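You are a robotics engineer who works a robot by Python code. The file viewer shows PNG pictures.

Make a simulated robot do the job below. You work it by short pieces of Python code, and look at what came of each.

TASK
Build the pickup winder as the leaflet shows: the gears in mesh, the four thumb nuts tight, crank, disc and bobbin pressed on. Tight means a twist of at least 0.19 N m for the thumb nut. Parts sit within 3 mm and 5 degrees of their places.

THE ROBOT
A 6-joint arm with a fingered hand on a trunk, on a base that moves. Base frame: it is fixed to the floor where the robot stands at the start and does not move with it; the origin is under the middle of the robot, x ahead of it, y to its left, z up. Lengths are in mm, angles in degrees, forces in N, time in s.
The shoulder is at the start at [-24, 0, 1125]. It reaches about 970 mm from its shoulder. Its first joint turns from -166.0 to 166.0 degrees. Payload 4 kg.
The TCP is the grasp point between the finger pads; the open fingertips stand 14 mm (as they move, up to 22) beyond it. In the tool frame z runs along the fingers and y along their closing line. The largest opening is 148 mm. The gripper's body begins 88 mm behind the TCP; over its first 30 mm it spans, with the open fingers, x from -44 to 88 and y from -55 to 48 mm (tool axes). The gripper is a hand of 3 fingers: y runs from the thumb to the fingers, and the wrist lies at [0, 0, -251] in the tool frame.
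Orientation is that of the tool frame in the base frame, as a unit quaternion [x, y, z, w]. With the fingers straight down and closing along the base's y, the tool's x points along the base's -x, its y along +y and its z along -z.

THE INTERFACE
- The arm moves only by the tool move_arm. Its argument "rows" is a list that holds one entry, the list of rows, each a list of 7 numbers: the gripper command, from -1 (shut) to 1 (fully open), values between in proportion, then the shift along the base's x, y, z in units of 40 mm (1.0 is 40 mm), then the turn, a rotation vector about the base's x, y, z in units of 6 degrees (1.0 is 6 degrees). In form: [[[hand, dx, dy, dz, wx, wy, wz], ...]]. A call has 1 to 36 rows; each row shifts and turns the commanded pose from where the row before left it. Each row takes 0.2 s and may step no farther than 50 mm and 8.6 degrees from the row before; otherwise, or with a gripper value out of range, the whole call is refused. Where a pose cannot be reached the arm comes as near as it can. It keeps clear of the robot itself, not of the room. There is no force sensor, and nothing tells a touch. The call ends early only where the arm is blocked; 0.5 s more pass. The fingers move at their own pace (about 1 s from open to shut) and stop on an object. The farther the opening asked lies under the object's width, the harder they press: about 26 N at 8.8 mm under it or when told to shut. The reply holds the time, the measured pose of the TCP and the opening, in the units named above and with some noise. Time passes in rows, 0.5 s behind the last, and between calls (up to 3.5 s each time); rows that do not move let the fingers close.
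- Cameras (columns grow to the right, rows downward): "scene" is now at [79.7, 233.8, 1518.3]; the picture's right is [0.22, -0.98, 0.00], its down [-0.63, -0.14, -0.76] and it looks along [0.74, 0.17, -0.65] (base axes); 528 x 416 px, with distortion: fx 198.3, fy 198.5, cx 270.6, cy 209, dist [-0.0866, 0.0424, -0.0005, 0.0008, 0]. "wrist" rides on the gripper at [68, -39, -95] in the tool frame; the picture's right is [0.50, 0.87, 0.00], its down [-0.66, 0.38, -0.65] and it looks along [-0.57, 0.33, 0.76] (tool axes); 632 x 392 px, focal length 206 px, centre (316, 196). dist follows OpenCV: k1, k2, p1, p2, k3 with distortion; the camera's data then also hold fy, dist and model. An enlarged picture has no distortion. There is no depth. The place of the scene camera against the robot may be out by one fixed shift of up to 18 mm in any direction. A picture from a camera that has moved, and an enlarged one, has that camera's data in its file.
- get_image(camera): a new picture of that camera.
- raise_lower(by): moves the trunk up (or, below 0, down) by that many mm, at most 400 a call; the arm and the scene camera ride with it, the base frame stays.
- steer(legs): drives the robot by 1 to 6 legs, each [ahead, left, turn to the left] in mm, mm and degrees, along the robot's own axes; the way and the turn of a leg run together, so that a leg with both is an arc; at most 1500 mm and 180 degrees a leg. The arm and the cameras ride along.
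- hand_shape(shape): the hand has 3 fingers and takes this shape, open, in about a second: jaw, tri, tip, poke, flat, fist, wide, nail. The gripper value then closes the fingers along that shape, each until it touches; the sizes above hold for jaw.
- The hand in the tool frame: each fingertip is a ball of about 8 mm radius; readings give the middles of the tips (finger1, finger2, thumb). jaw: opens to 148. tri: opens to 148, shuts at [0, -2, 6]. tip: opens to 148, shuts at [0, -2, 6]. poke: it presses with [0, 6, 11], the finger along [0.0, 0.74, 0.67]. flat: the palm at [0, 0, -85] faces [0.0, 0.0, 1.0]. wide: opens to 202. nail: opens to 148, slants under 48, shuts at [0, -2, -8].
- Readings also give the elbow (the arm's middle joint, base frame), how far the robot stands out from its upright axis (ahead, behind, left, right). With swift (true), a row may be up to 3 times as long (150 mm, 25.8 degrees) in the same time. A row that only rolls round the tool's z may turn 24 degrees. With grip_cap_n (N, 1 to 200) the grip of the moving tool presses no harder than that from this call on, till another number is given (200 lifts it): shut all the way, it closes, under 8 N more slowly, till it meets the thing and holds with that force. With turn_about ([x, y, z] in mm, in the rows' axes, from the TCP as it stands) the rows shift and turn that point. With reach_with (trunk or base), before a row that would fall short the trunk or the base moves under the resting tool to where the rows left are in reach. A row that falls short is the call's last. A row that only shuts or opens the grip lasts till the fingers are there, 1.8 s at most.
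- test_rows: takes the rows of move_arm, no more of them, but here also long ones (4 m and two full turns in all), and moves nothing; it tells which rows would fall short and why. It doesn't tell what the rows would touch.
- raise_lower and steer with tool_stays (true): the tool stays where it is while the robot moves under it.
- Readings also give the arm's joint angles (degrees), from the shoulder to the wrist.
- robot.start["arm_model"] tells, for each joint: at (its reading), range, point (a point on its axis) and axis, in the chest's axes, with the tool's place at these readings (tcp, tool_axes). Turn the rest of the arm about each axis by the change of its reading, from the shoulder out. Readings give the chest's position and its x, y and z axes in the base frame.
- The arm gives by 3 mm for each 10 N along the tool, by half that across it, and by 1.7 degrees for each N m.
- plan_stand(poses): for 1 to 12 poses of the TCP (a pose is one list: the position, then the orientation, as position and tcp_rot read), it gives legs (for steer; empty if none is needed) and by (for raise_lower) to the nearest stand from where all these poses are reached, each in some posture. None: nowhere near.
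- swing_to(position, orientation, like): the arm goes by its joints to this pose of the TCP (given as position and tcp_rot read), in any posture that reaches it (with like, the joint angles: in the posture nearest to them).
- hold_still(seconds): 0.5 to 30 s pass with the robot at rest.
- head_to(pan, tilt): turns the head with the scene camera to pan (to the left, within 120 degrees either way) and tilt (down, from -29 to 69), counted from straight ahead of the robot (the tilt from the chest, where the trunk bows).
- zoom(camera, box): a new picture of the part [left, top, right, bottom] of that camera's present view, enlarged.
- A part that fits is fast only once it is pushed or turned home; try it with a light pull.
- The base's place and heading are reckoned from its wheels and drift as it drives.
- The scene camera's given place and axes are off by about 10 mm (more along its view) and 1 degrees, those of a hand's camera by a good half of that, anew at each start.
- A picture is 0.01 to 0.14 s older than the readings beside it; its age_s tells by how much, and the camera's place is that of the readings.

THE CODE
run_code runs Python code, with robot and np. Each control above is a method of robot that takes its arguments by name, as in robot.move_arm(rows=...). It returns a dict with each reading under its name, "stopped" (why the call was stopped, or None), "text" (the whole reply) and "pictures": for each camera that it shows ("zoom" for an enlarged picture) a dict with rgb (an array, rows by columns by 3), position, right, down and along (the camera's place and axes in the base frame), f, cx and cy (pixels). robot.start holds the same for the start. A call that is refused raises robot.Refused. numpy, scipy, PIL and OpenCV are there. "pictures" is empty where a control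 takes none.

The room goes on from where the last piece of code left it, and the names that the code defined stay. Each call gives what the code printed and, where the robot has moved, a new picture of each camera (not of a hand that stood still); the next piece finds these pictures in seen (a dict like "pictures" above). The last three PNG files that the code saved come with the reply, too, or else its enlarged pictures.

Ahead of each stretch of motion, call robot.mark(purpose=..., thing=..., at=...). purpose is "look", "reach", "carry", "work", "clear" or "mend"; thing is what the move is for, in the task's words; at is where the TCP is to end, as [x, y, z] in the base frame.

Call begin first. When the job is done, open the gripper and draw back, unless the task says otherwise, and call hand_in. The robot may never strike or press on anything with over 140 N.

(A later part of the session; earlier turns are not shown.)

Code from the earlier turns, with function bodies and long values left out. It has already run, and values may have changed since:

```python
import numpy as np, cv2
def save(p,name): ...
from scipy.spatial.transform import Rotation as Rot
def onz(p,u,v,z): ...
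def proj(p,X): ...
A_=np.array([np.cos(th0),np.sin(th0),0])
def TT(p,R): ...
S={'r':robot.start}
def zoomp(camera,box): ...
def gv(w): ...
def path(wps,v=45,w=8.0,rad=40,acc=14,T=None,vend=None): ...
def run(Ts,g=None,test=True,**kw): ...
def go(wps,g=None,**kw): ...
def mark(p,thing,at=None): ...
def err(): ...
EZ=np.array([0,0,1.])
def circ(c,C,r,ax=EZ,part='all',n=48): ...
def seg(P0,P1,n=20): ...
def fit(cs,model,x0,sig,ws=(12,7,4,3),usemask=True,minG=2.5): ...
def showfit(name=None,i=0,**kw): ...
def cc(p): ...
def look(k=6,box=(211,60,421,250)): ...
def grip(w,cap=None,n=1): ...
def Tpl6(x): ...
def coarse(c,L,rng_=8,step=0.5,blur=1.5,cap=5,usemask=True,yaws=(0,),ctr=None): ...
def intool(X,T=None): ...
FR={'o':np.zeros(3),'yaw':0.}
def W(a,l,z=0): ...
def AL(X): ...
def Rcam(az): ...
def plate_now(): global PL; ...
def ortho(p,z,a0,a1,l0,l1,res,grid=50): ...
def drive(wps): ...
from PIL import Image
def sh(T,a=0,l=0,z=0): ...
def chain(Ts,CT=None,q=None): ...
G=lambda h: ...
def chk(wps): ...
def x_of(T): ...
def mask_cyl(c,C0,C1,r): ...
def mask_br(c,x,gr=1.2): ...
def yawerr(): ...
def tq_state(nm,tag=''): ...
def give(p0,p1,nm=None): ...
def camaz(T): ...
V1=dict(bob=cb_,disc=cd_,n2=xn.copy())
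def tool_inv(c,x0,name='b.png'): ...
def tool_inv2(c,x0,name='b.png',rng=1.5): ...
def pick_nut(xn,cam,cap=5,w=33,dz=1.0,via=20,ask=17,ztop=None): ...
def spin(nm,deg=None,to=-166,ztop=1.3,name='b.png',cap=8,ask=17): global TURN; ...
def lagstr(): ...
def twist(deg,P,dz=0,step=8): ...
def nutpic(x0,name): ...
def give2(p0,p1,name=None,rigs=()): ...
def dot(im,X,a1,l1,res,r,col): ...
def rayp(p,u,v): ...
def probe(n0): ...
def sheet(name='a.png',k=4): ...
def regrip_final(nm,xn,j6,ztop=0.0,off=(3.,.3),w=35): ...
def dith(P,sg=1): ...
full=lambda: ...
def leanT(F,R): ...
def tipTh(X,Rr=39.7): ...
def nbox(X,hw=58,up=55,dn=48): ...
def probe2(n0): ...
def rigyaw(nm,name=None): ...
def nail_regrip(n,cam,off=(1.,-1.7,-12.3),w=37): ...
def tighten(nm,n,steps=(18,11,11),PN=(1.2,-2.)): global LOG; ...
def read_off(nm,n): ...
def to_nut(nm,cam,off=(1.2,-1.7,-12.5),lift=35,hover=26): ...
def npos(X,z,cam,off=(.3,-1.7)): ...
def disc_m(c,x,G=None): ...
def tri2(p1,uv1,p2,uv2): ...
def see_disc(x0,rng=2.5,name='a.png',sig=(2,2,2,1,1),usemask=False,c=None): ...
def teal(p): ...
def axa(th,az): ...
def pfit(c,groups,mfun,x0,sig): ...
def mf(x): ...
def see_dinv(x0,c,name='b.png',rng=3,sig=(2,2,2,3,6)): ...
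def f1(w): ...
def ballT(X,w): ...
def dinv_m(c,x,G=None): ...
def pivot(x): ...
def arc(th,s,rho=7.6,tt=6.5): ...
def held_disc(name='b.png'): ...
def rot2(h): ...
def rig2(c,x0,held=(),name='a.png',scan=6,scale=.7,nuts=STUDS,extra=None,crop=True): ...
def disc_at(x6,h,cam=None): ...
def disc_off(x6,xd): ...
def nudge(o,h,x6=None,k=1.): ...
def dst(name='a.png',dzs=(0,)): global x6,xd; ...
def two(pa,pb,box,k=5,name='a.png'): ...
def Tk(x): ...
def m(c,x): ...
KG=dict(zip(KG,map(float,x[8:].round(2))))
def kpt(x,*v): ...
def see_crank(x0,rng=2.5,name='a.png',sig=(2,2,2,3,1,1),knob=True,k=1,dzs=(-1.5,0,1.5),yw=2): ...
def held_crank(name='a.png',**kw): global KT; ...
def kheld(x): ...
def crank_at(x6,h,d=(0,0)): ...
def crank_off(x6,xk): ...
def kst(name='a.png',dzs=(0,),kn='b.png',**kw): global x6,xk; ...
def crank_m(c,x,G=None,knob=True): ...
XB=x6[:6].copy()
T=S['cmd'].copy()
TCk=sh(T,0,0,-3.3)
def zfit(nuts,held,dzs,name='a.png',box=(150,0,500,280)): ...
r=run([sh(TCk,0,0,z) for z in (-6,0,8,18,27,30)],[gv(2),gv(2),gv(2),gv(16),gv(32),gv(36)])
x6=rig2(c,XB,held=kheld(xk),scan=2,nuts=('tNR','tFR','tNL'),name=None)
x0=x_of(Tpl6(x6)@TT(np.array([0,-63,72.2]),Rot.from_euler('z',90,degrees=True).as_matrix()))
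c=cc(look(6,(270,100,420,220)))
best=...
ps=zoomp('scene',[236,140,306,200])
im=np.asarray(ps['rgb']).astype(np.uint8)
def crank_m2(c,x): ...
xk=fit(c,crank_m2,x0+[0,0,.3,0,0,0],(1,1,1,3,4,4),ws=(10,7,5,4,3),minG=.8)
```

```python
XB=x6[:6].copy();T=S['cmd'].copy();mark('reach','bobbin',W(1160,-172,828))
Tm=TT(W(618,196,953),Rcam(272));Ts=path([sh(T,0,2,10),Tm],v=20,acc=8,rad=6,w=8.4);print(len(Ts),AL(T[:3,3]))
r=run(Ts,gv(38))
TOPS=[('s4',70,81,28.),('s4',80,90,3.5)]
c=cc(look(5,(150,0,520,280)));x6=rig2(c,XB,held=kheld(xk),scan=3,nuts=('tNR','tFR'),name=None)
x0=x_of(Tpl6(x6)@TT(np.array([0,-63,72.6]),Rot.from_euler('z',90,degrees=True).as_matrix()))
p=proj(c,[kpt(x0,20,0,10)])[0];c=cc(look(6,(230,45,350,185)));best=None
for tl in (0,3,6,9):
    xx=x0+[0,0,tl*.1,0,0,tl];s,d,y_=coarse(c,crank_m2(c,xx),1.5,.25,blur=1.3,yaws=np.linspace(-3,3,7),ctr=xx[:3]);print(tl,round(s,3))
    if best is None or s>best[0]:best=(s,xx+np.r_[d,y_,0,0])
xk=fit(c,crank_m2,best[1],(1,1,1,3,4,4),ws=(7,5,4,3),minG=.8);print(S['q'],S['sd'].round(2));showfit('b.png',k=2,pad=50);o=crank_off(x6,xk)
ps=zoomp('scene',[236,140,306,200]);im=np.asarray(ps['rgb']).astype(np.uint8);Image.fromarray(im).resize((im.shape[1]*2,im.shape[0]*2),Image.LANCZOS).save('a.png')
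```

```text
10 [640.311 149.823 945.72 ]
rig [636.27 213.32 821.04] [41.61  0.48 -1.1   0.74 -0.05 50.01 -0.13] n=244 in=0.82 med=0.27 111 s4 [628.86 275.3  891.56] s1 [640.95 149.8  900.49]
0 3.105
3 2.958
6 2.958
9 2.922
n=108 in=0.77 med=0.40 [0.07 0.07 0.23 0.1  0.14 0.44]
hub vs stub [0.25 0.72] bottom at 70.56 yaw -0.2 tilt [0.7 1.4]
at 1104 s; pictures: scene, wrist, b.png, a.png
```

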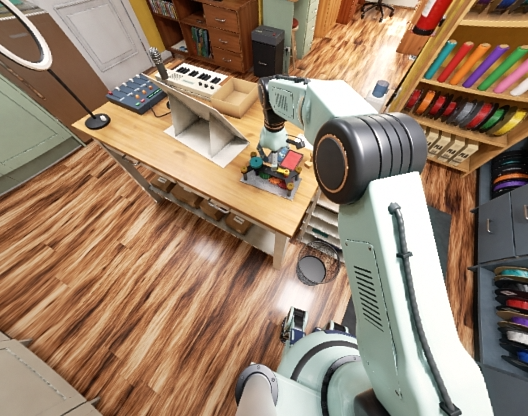

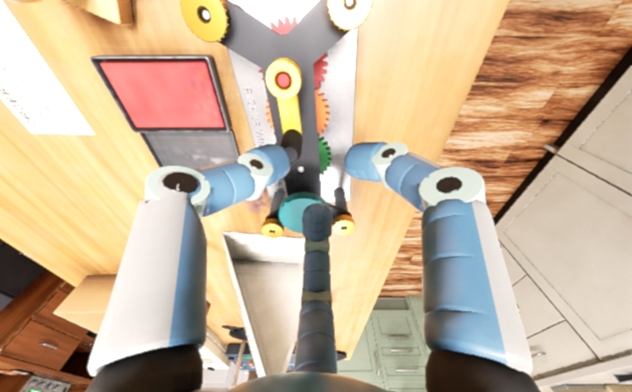

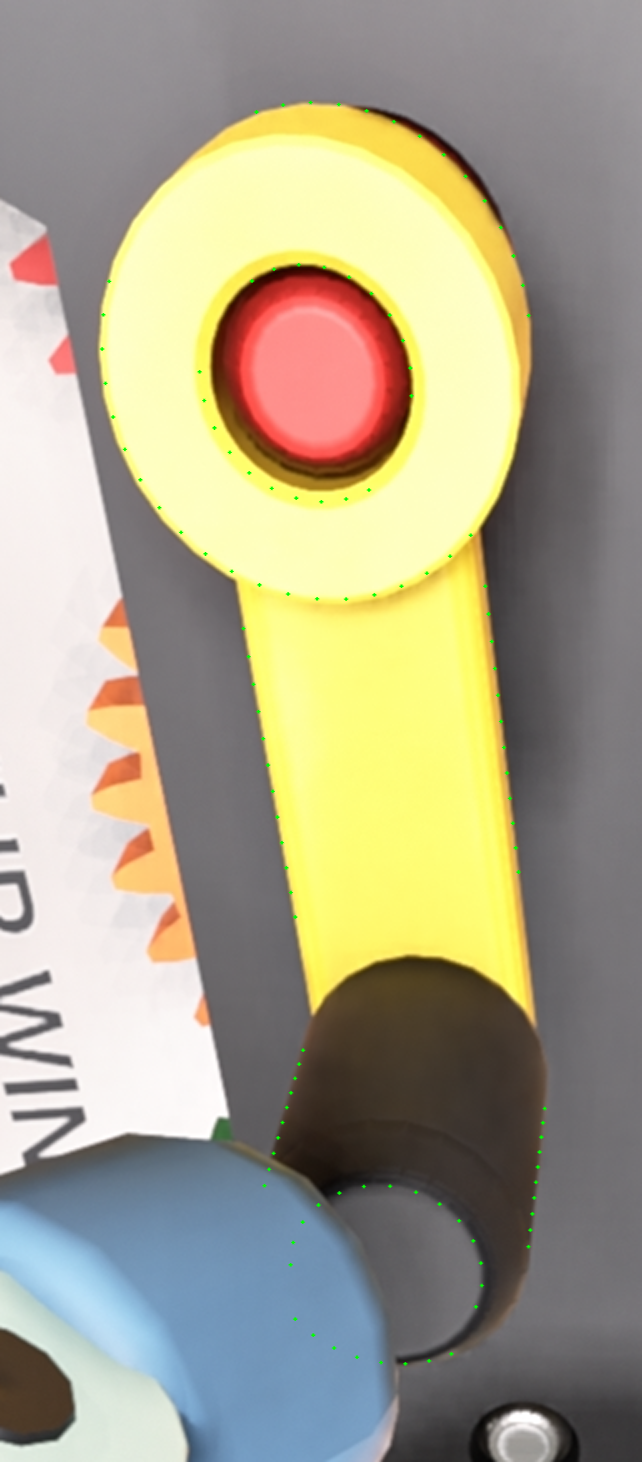

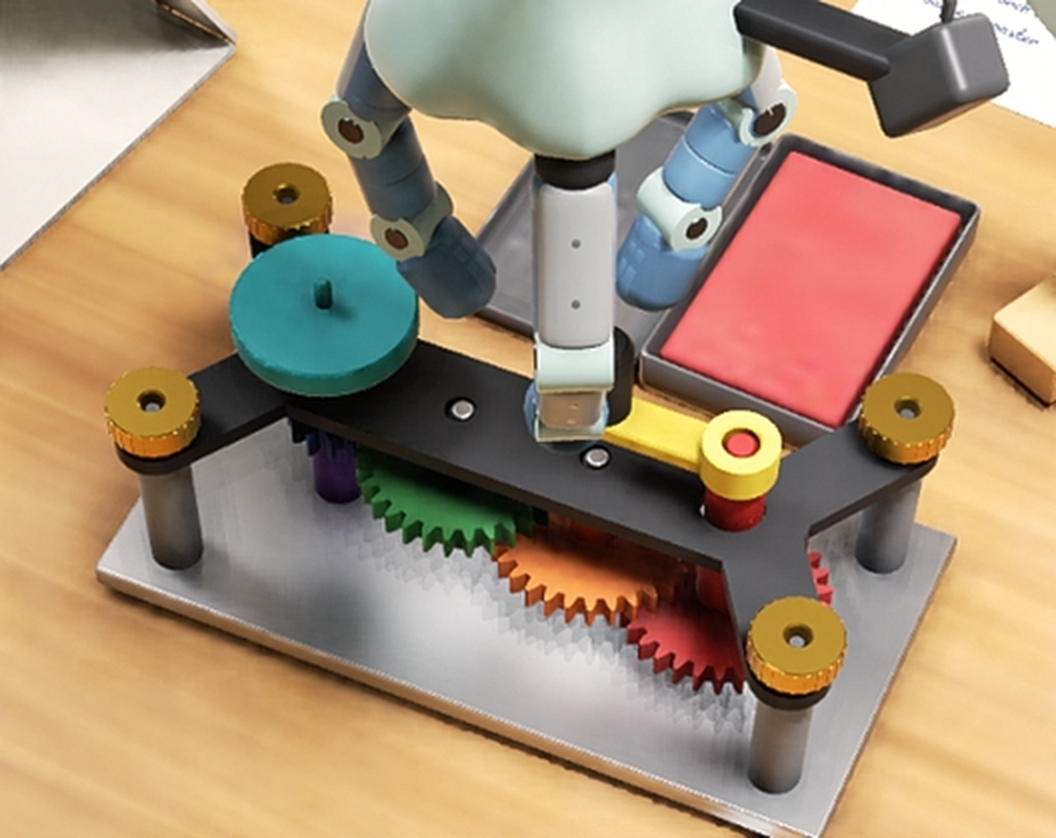

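```python
PREF=(float(AL(x6[:3])[0]),float(AL(x6[:3])[1]),float(x6[3]-FR['yaw']));plate_now();print(PREF)
b=S['r']['robot x, y, heading'];B=AL([b[0],b[1],0])[:2];h0=b[2]-24.8-FR['yaw'];HP=5.;dh=HP-h0
stand=np.array([708,-662]);rel=rot2(-dh)@(np.array([1157,-176])-stand);print(B,h0,rel,B+rel)
Tc=TT(W(*(B+rel),950),Rcam(301-dh));Ts=path([Tc],v=25,acc=9,w=8.4);print(len(Ts),chain(Ts)[-1].round(0))
wps=[(290,-458,h0),(*stand,HP)];print(chk(wps));assert min(v[0] for v in chk(wps))>400 and min(v[1] for v in chk(wps))>280
r=run(Ts,gv(38))
r=drive(wps)
c=cc(look(5,(200,10,480,240)));save(c,'a.png');cB1=c
```

```text
(636.271771146693, 213.3201525252367, 30.184273661363996)
[ 189.478 -272.16 ] 9.373213647622837 [410.634 518.823] [600.112 246.663]
7 [ -41.   54.   49.   -6.   72. -133.    0.]
[(410, 451), (414, 283)]
base [ 705.4 -659.7] 5.8 tcp [1147.9 -165.4  950. ] t 1110.8
at 1111 s; pictures: scene, wrist, a.png
```

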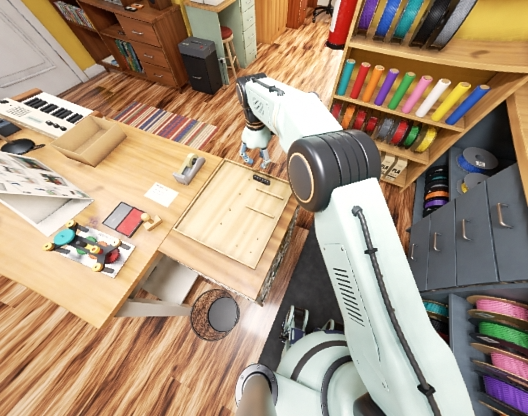

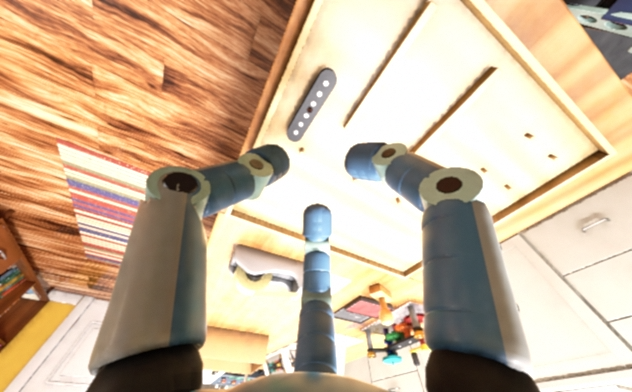

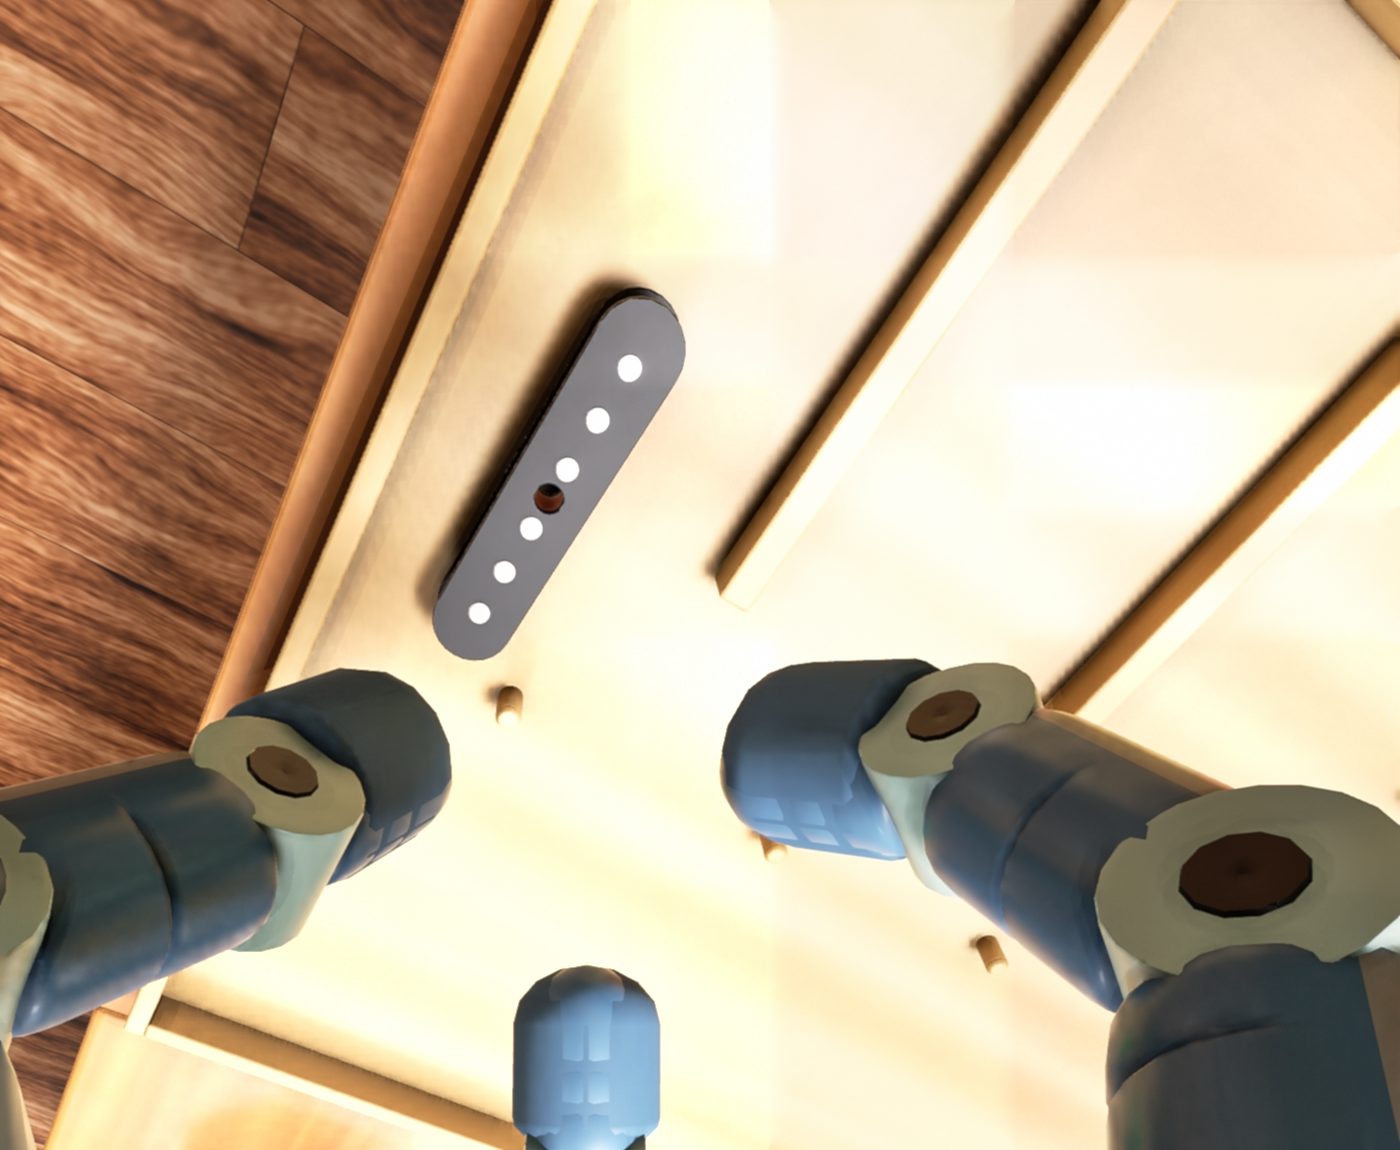

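View /workdir/runs/start0/leaf2.png

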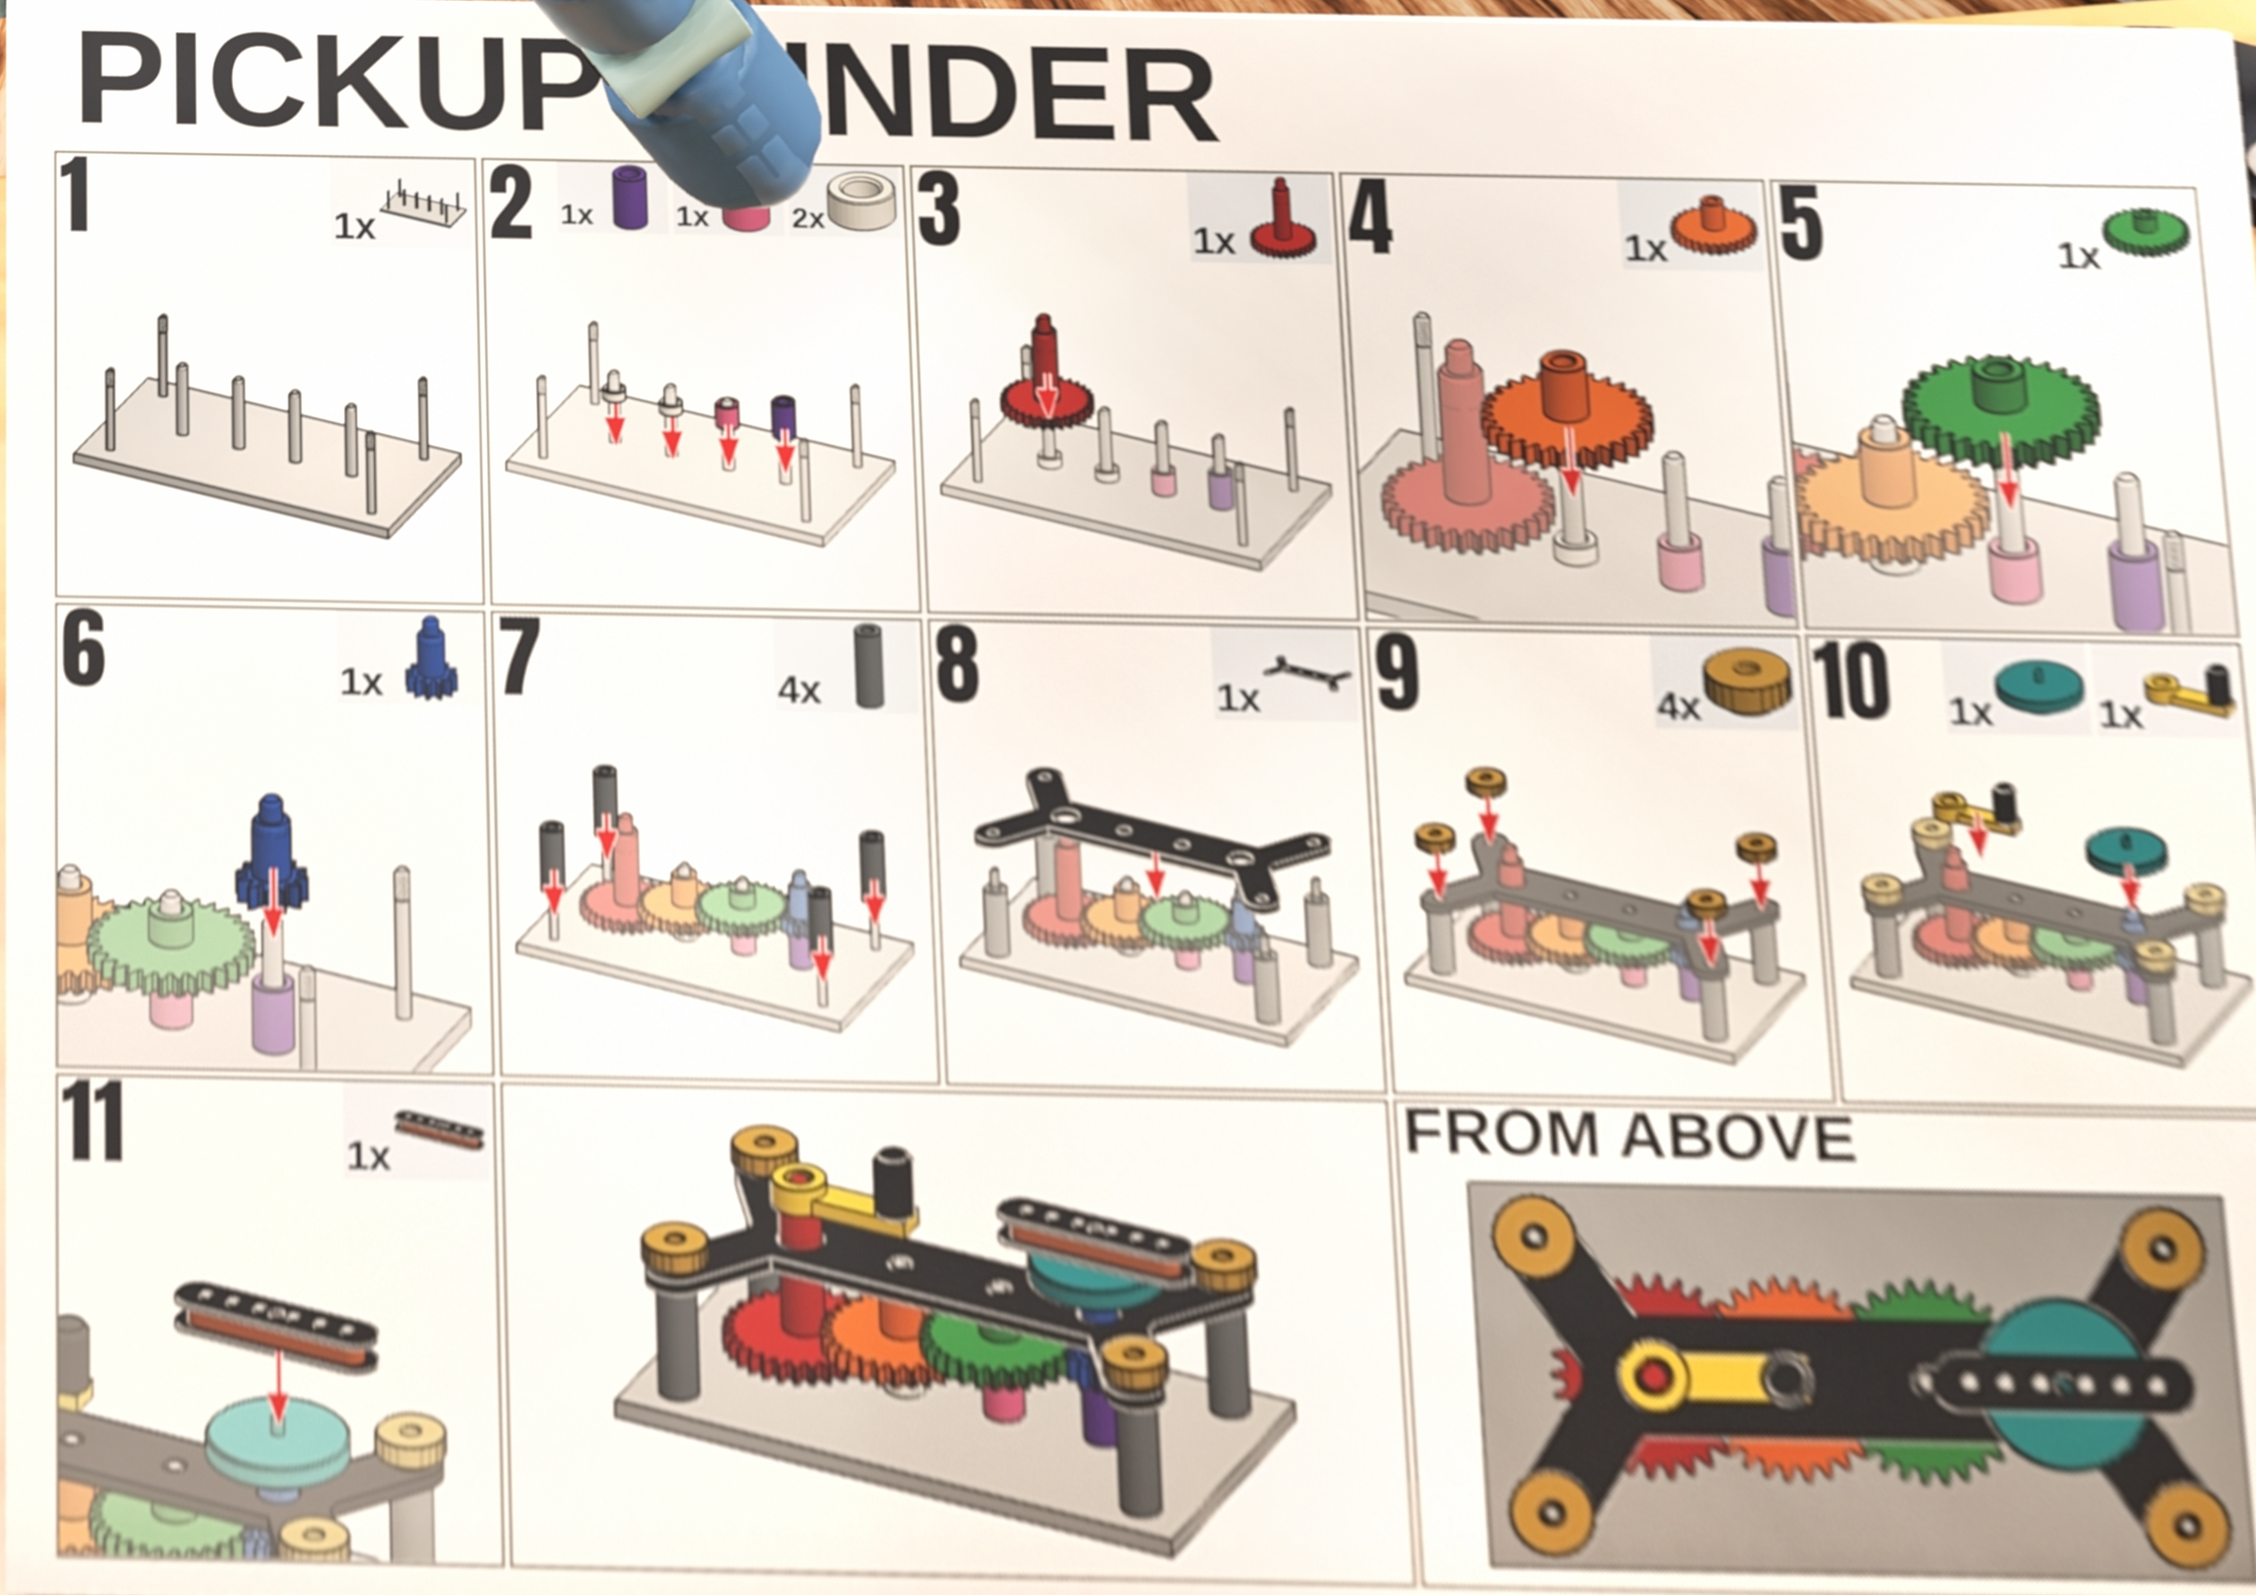

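```python
c=cc(look(5,(200,10,480,240)));cB1=c
Image.fromarray(np.clip((np.asarray(c['rgb'])/255.)**.75*270,0,255).astype(np.uint8)).save('a.png')
cf=full();save(cf,'b.png')
print(AL(S['cmd'][:3,3]),camaz(S['cmd']),AL(c['position']),S['r']['fingertips'],S['r']['width'])
```

```text
[1147.858 -165.385  950.   ] -58.42211000273826 [1186.208 -230.758 1045.922] [[24.6, 13.8, 5.5], [-22.5, 12.6, 6.5], [0.1, -26.6, 6.0]] 37.1
at 1111 s; pictures: a.png, b.png
```

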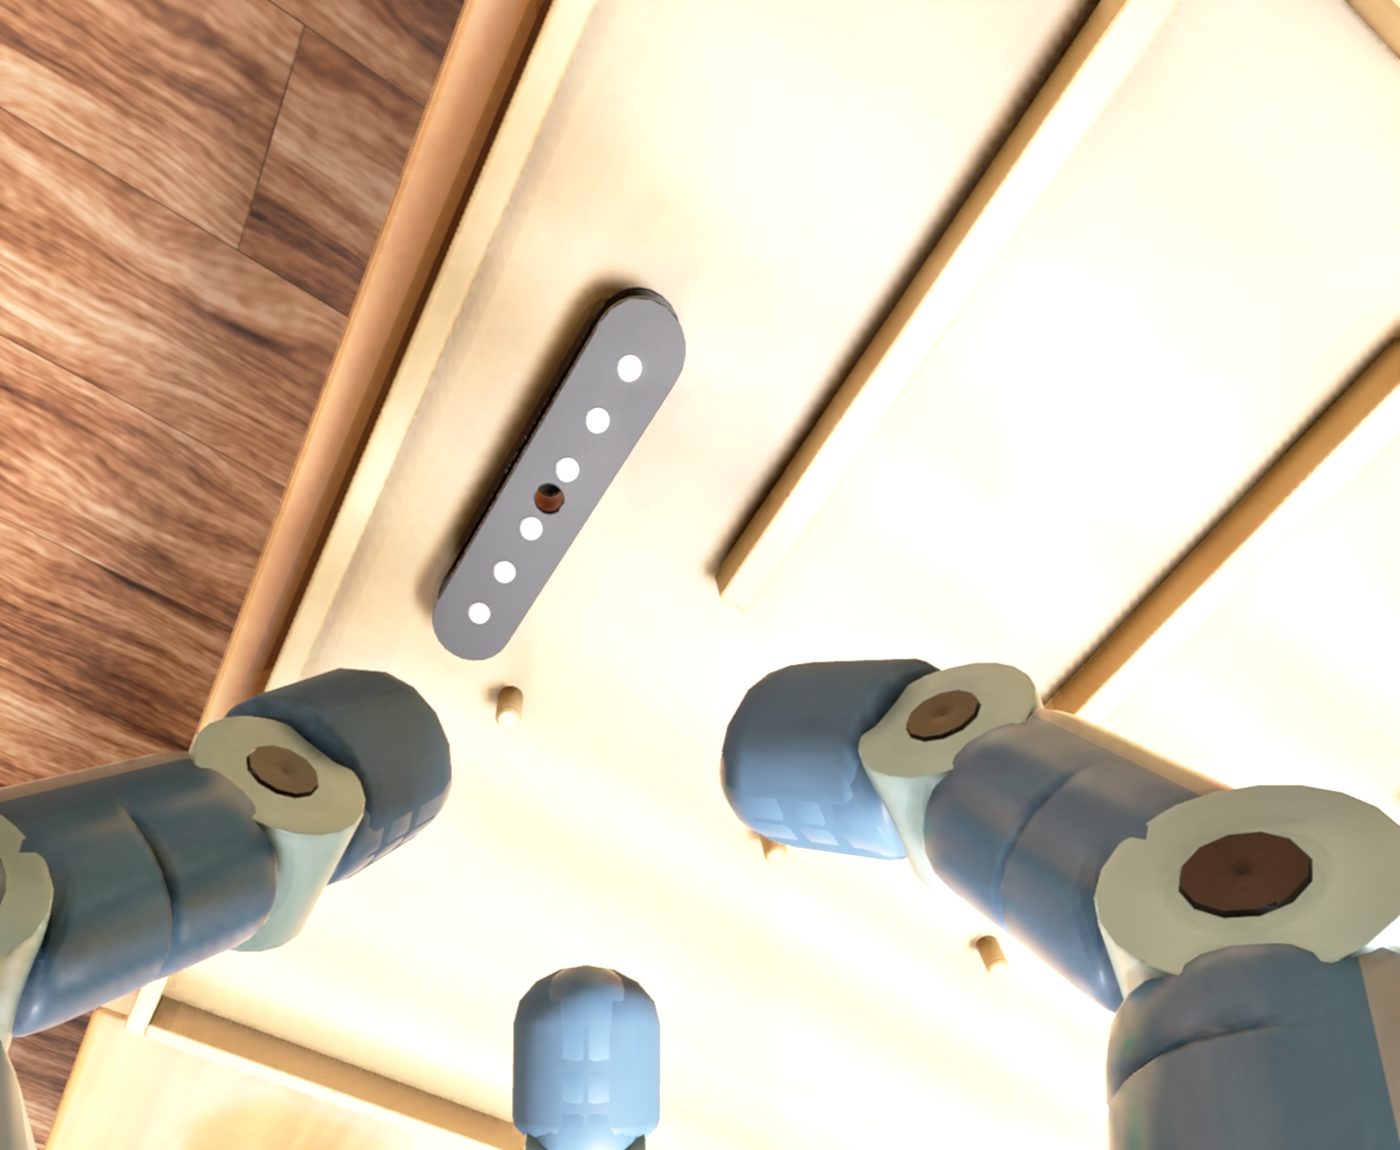

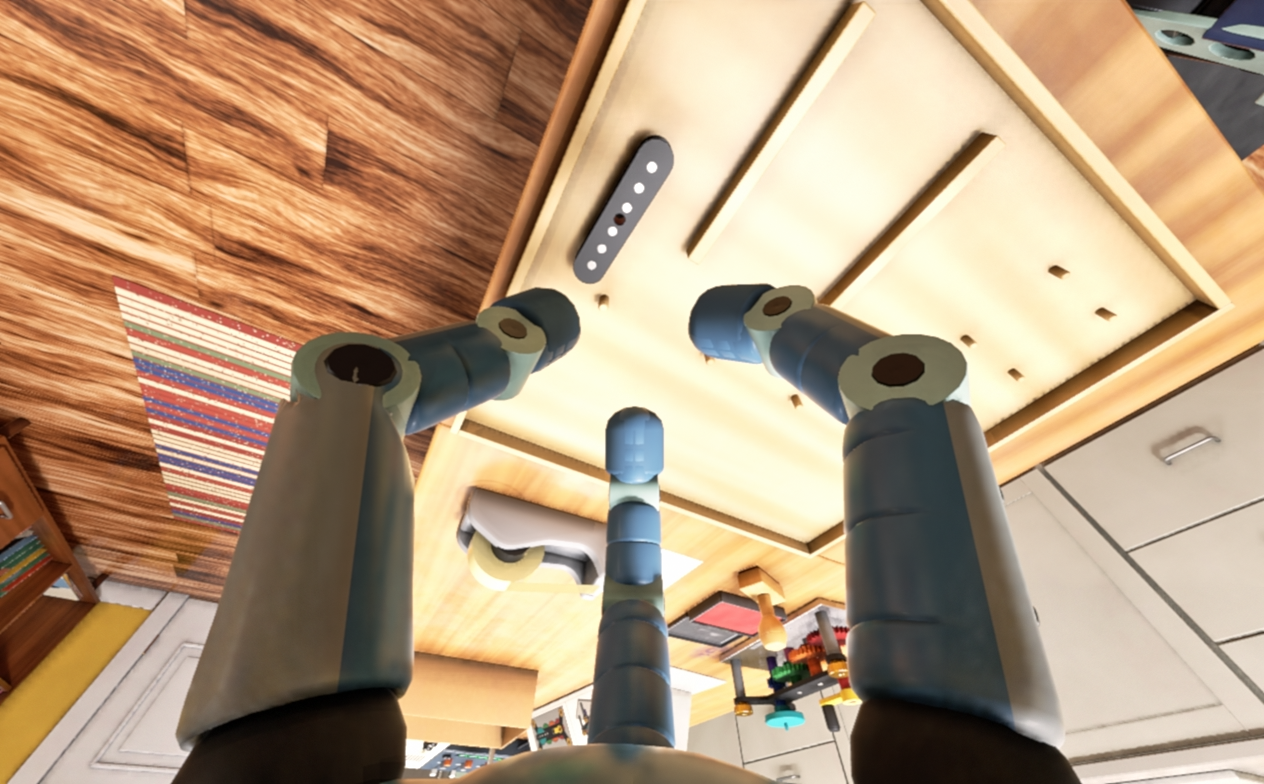

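```python
ztop=828.5
for nm,uv in dict(hole=(549,498),d1=(630,368),d2=(597,420),d3=(567,469),d4=(531,528),d5=(504,572),d6=(479,613),e1=(660,298),e2=(460,657)).items():print(nm,AL(onz(c,*uv,ztop)).round(2))
BB=dict(L=32.,r=8.9,d=[-26,-15.6,-5.9,5.9,15.6,26],rd=2.4,rh=2.9,H=14.5,tf=1.5)
def bob_m(c,x,G=None,bottom=False):
    G=BB if G is None else G;T=Tpl6(x[:6]);R=T[:3,:3];f=lambda *v:R@np.array(v,float)+T[:3,3];M=[]
    def outline(z):
        o=[seg(f(-G['L'],s*G['r'],z),f(G['L'],s*G['r'],z),20) for s in(-1,1)]
        for s in(-1,1):
            t=np.radians(np.linspace(-80,80,14));P=np.array([f(s*(G['L']+G['r']*np.cos(a)),G['r']*np.sin(a),z) for a in t]);D=np.array([R@np.array([-s*np.sin(a),np.cos(a),0]) for a in t]);o.append((P,D))
        return o
    M+=outline(0)
    M+=[circ(c,f(d,0,0),G['rd'],R[:,2],'all',12) for d in G['d']]+[circ(c,f(0,0,0),G['rh'],R[:,2],'all',12)]
    return M
Xa,Xb=onz(c,630,368,ztop),onz(c,479,613,ztop);x0=np.r_[(Xa+Xb)/2,np.degrees(np.arctan2(*(Xb-Xa)[[1,0]])),0,0]
def Gof(p):return dict(BB,L=p[0],r=p[1],d=[-p[2],-p[3],-p[4],p[4],p[3],p[2]],rd=p[5],rh=p[6])
xx=fit(c,lambda c,x:bob_m(c,x,Gof(x[6:])),np.r_[x0,32,8.9,26,15.6,5.9,2.4,2.9],[2,2,.01,2,.01,.01,2,1,1,1,1,.5,.5],ws=(8,6,4,3),usemask=False,minG=1.5)
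print(AL(xx[:3]).round(2),xx[3:].round(2),S['q'],'az',xx[3]-24.6-FR['yaw']);showfit('a.png',k=2,pad=60)
im=ortho(c,ztop-14.5,1090,1230,-240,-100,.14,grid=10);Image.fromarray(im).save('b.png')
```

```text
hole [1157.86 -165.78  828.5 ]
d1 [1156.81 -194.44  828.5 ]
d2 [1157.31 -183.44  828.5 ]
d3 [1157.62 -172.56  828.5 ]
d4 [1158.   -158.57  828.5 ]
d5 [1158.33 -147.41  828.5 ]
d6 [1158.63 -136.45  828.5 ]
e1 [1158.41 -206.88  828.5 ]
e2 [1157.45 -124.93  828.5 ]
[1157.83 -165.48  828.5 ] [124.26  -0.    -0.    31.92   8.81  24.49  17.96   6.99   2.31   3.04] n=134 in=0.97 med=0.15 az 88.2324207010537
at 1111 s; pictures: a.png, b.png
```

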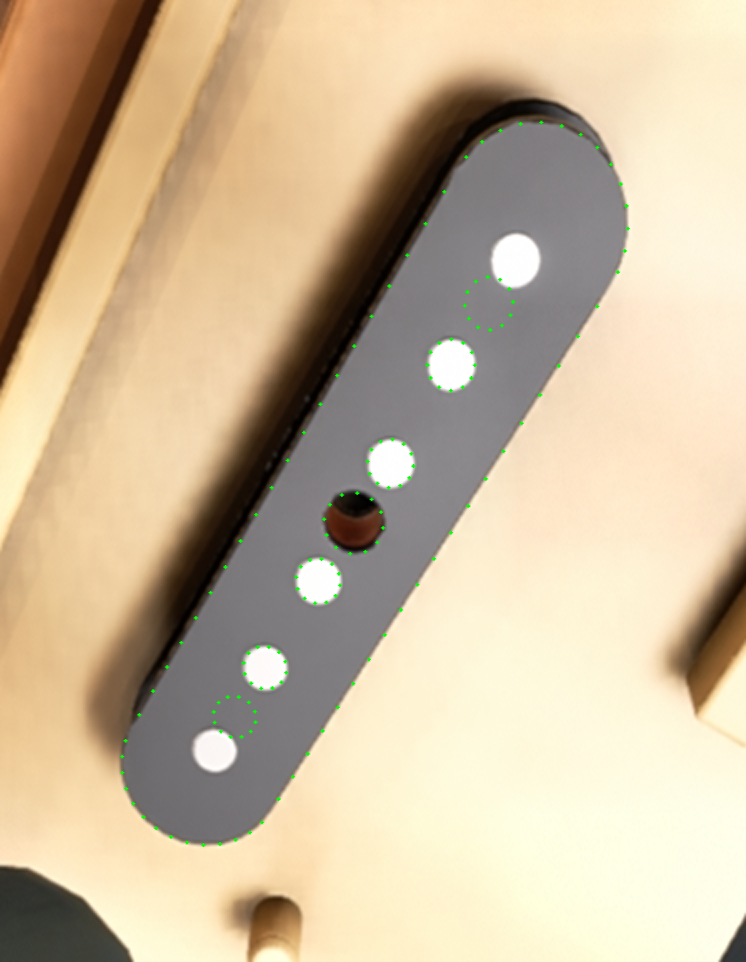

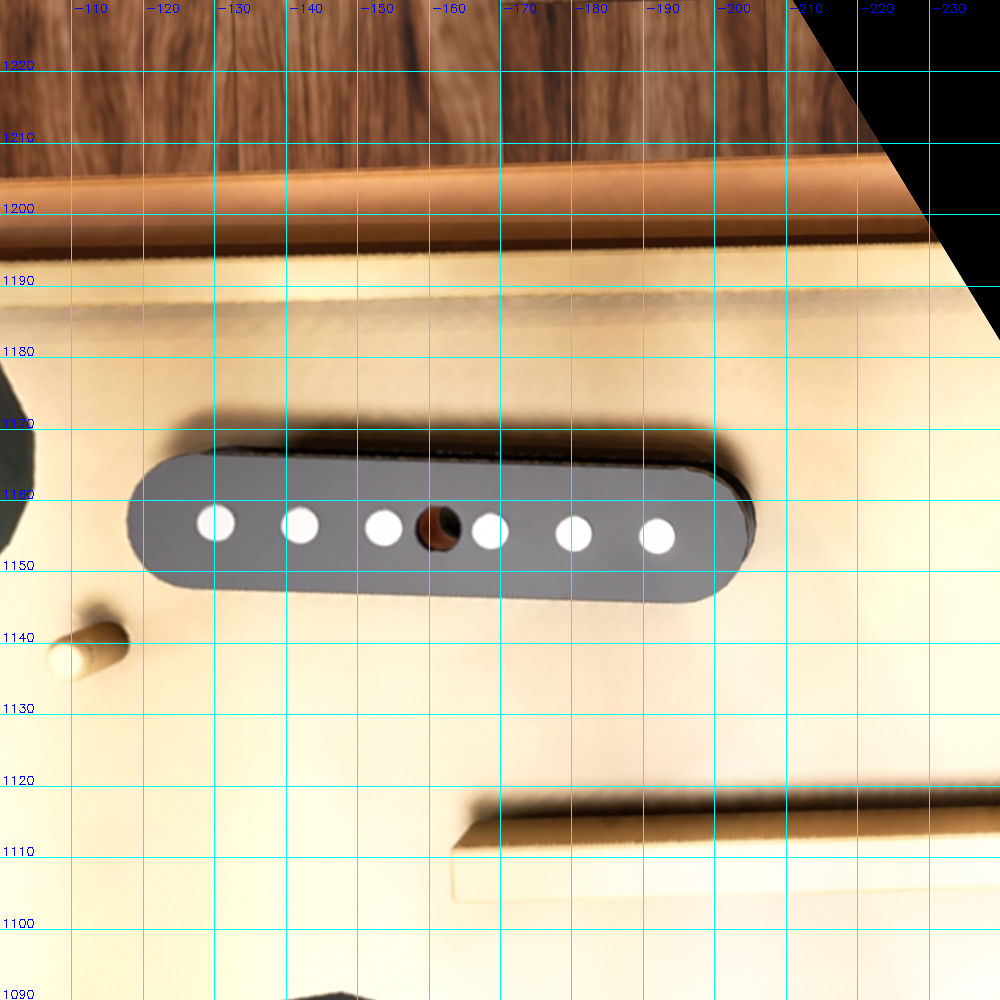

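```python
BB.update(L=31.95,r=8.85,d=[-29,-18,-7,7,18,29],rd=2.3,rh=3.03)
xb=fit(c,bob_m,xx[:6],[2,2,3,2,.3,.3],ws=(6,4,3),usemask=False,minG=1.5);print(AL(xb[:3]).round(2),xb[3:].round(2),S['q'],S['sd'].round(2))
def bob_pose(xb,dz,off=7.6):
    u=Tpl6(np.r_[xb[:4],0,0])[:3,0]
    X=S['cmd'][:3,0];u=u if u@X>0 else -u
    R=np.c_[u,np.cross(-EZ,u),-EZ]
    return TT(xb[:3]+R[:,1]*off+EZ*dz,R)
Tg=bob_pose(xb,32);print(AL(Tg[:3,3]),camaz(Tg),Tg[:3,1]@A_)
mark('reach','bobbin',bob_pose(xb,0)[:3,3])
go([Tg],g=gv(36.5),v=35);err()
c=cc(look(6,(190,30,440,250)))
xb=fit(c,bob_m,xb,[2,2,3,2,.3,.3],ws=(14,8,5,3),usemask=True,minG=1.5);print(AL(xb[:3]).round(2),xb[3:].round(2),S['q'],S['sd'].round(2),intool(xb[:3]));showfit('a.png',k=1,pad=260)
print(S['r']['fingertips'])
```

```text
[1157.75 -165.3   827.9 ] [124.24  -0.06  -0.16] n=152 in=0.98 med=0.19 [0.09 0.06 0.35 0.08 0.29 0.26]
[1150.15  -165.063  859.905] -61.951788472698716 -0.9995134832111605
cam-cmd [ 0.18  1.12 -6.85] [-0.71 -0.26  0.02] read-cmd [ 0.1 -0.3 -6.3] w 36.8 q [ -40.6   61.7   48.5   -6.1   64.4 -129.4] t 1112.2
[1157.32 -166.83  827.7 ] [124.14  -0.32  -0.51] n=144 in=0.82 med=0.46 [0.11 0.07 0.25 0.07 0.28 0.19] [ 1.545 -7.226 32.203]
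[[22.7, 13.6, 6.9], [-22.5, 12.6, 6.5], [0.1, -26.6, 6.0]]
at 1112 s; pictures: scene, wrist, a.png
```

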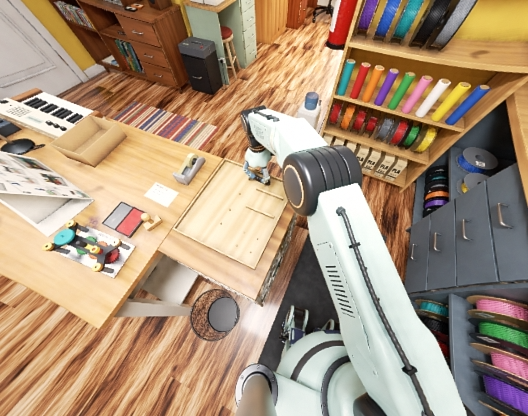

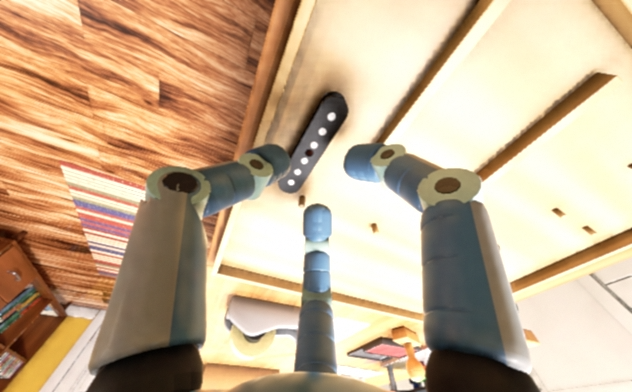

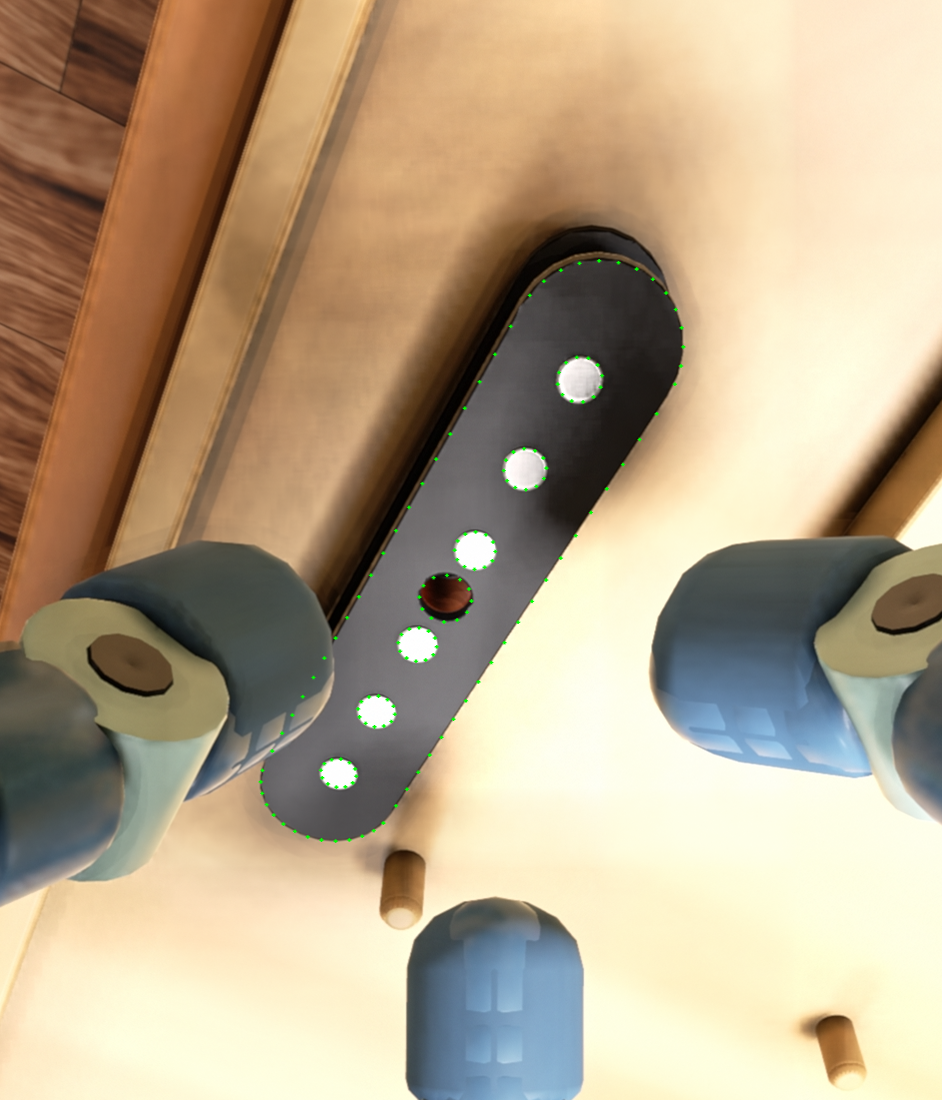

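```python
Tg=bob_pose(xb,0.6,7.6)
go([sh(Tg,z=18),Tg],v=14,acc=5,rad=6);err()
c=cc(look(6,(220,70,420,260)))
x1=fit(c,bob_m,xb,[2,2,2,2,.5,.5],ws=(12,8,5,3),usemask=True,minG=1.5);print(AL(x1[:3]).round(2),x1[3:].round(2),S['q'],S['sd'].round(2),intool(x1[:3]));showfit('a.png',k=1,pad=260)
print(S['r']['fingertips'])
```

```text
cam-cmd [-0.75  0.95 -8.47] [-0.79 -0.25  0.22] read-cmd [ 0.4  0.3 -6.7] w 36.8 q [ -40.3   64.6   48.1   -6.2   62.  -129.4] t 1113.5
[1156.94 -167.99  828.62] [124.1   -0.92  -0.61] n=146 in=0.77 med=0.37 [0.11 0.07 0.19 0.07 0.34 0.16] [ 1.165 -7.252 -0.316]
[[22.7, 13.6, 6.9], [-22.5, 12.6, 6.5], [0.1, -26.6, 6.0]]
at 1114 s; pictures: scene, wrist, a.png
```

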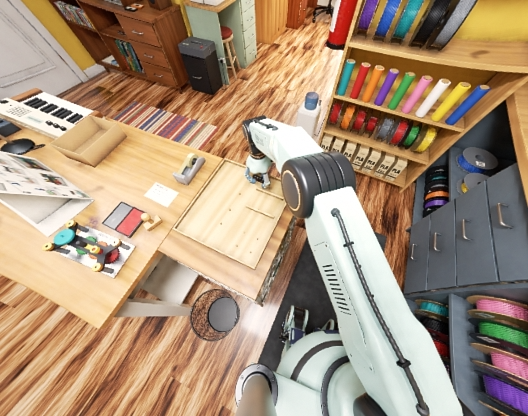

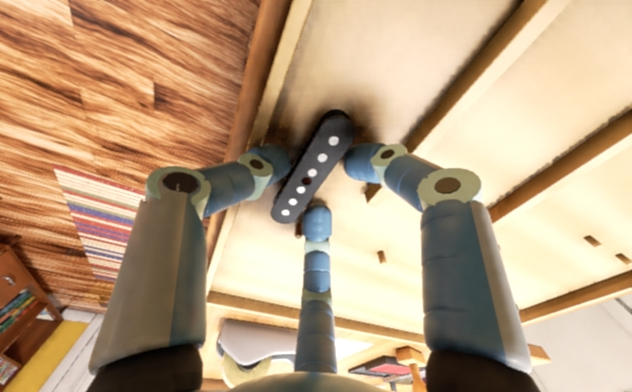

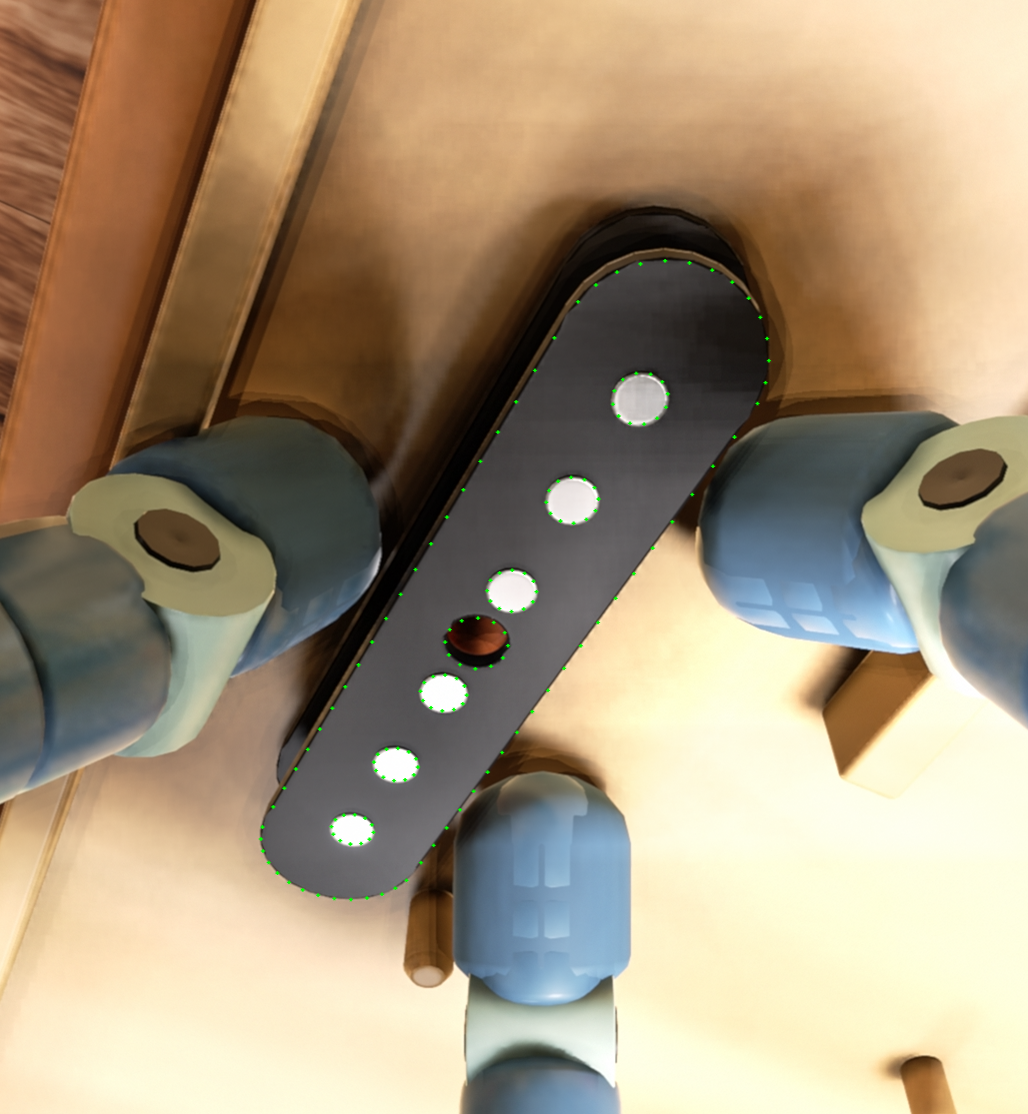

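```python
grip(None,6)
def see_bob(x0,name='a.png',sig=(2,2,2,3,3,3),rng=3,pad=200,c=None):
    c=cc(look(6,(220,70,420,260))) if c is None else c;x0=np.array(x0,float)
    s,d,yw=coarse(c,bob_m(c,x0),rng,.4,2,usemask=True,yaws=(-2,-1,0,1,2),ctr=x0[:3]);x0[:3]+=d;x0[3]+=yw
    x=fit(c,bob_m,x0,sig,ws=(10,7,5,3),usemask=True,minG=1.5)
    Tt=np.linalg.inv(S['cmd'])@Tpl6(x)
    print('bob',AL(x[:3]).round(2),'az',round(x[3]-24.6-FR['yaw'],1),x[4:].round(1),S['q'],'in tool',Tt[:3,3].round(2))
    if name:showfit(name,k=1,pad=pad)
    S['bobT']=Tt;return x
x1=see_bob(x1)
```

```text
w 22.8 [[16.7, 9.9, 5.7], [-15.9, 9.6, 5.7], [-0.2, -19.7, 6.1]] t 1114.6
bob [1154.99 -168.22  828.45] az 88.9 [-0.3 -0.3] n=133 in=0.76 med=0.41 in tool [ 1.46 -5.31 -0.14]
at 1115 s; pictures: scene, wrist, a.png
```

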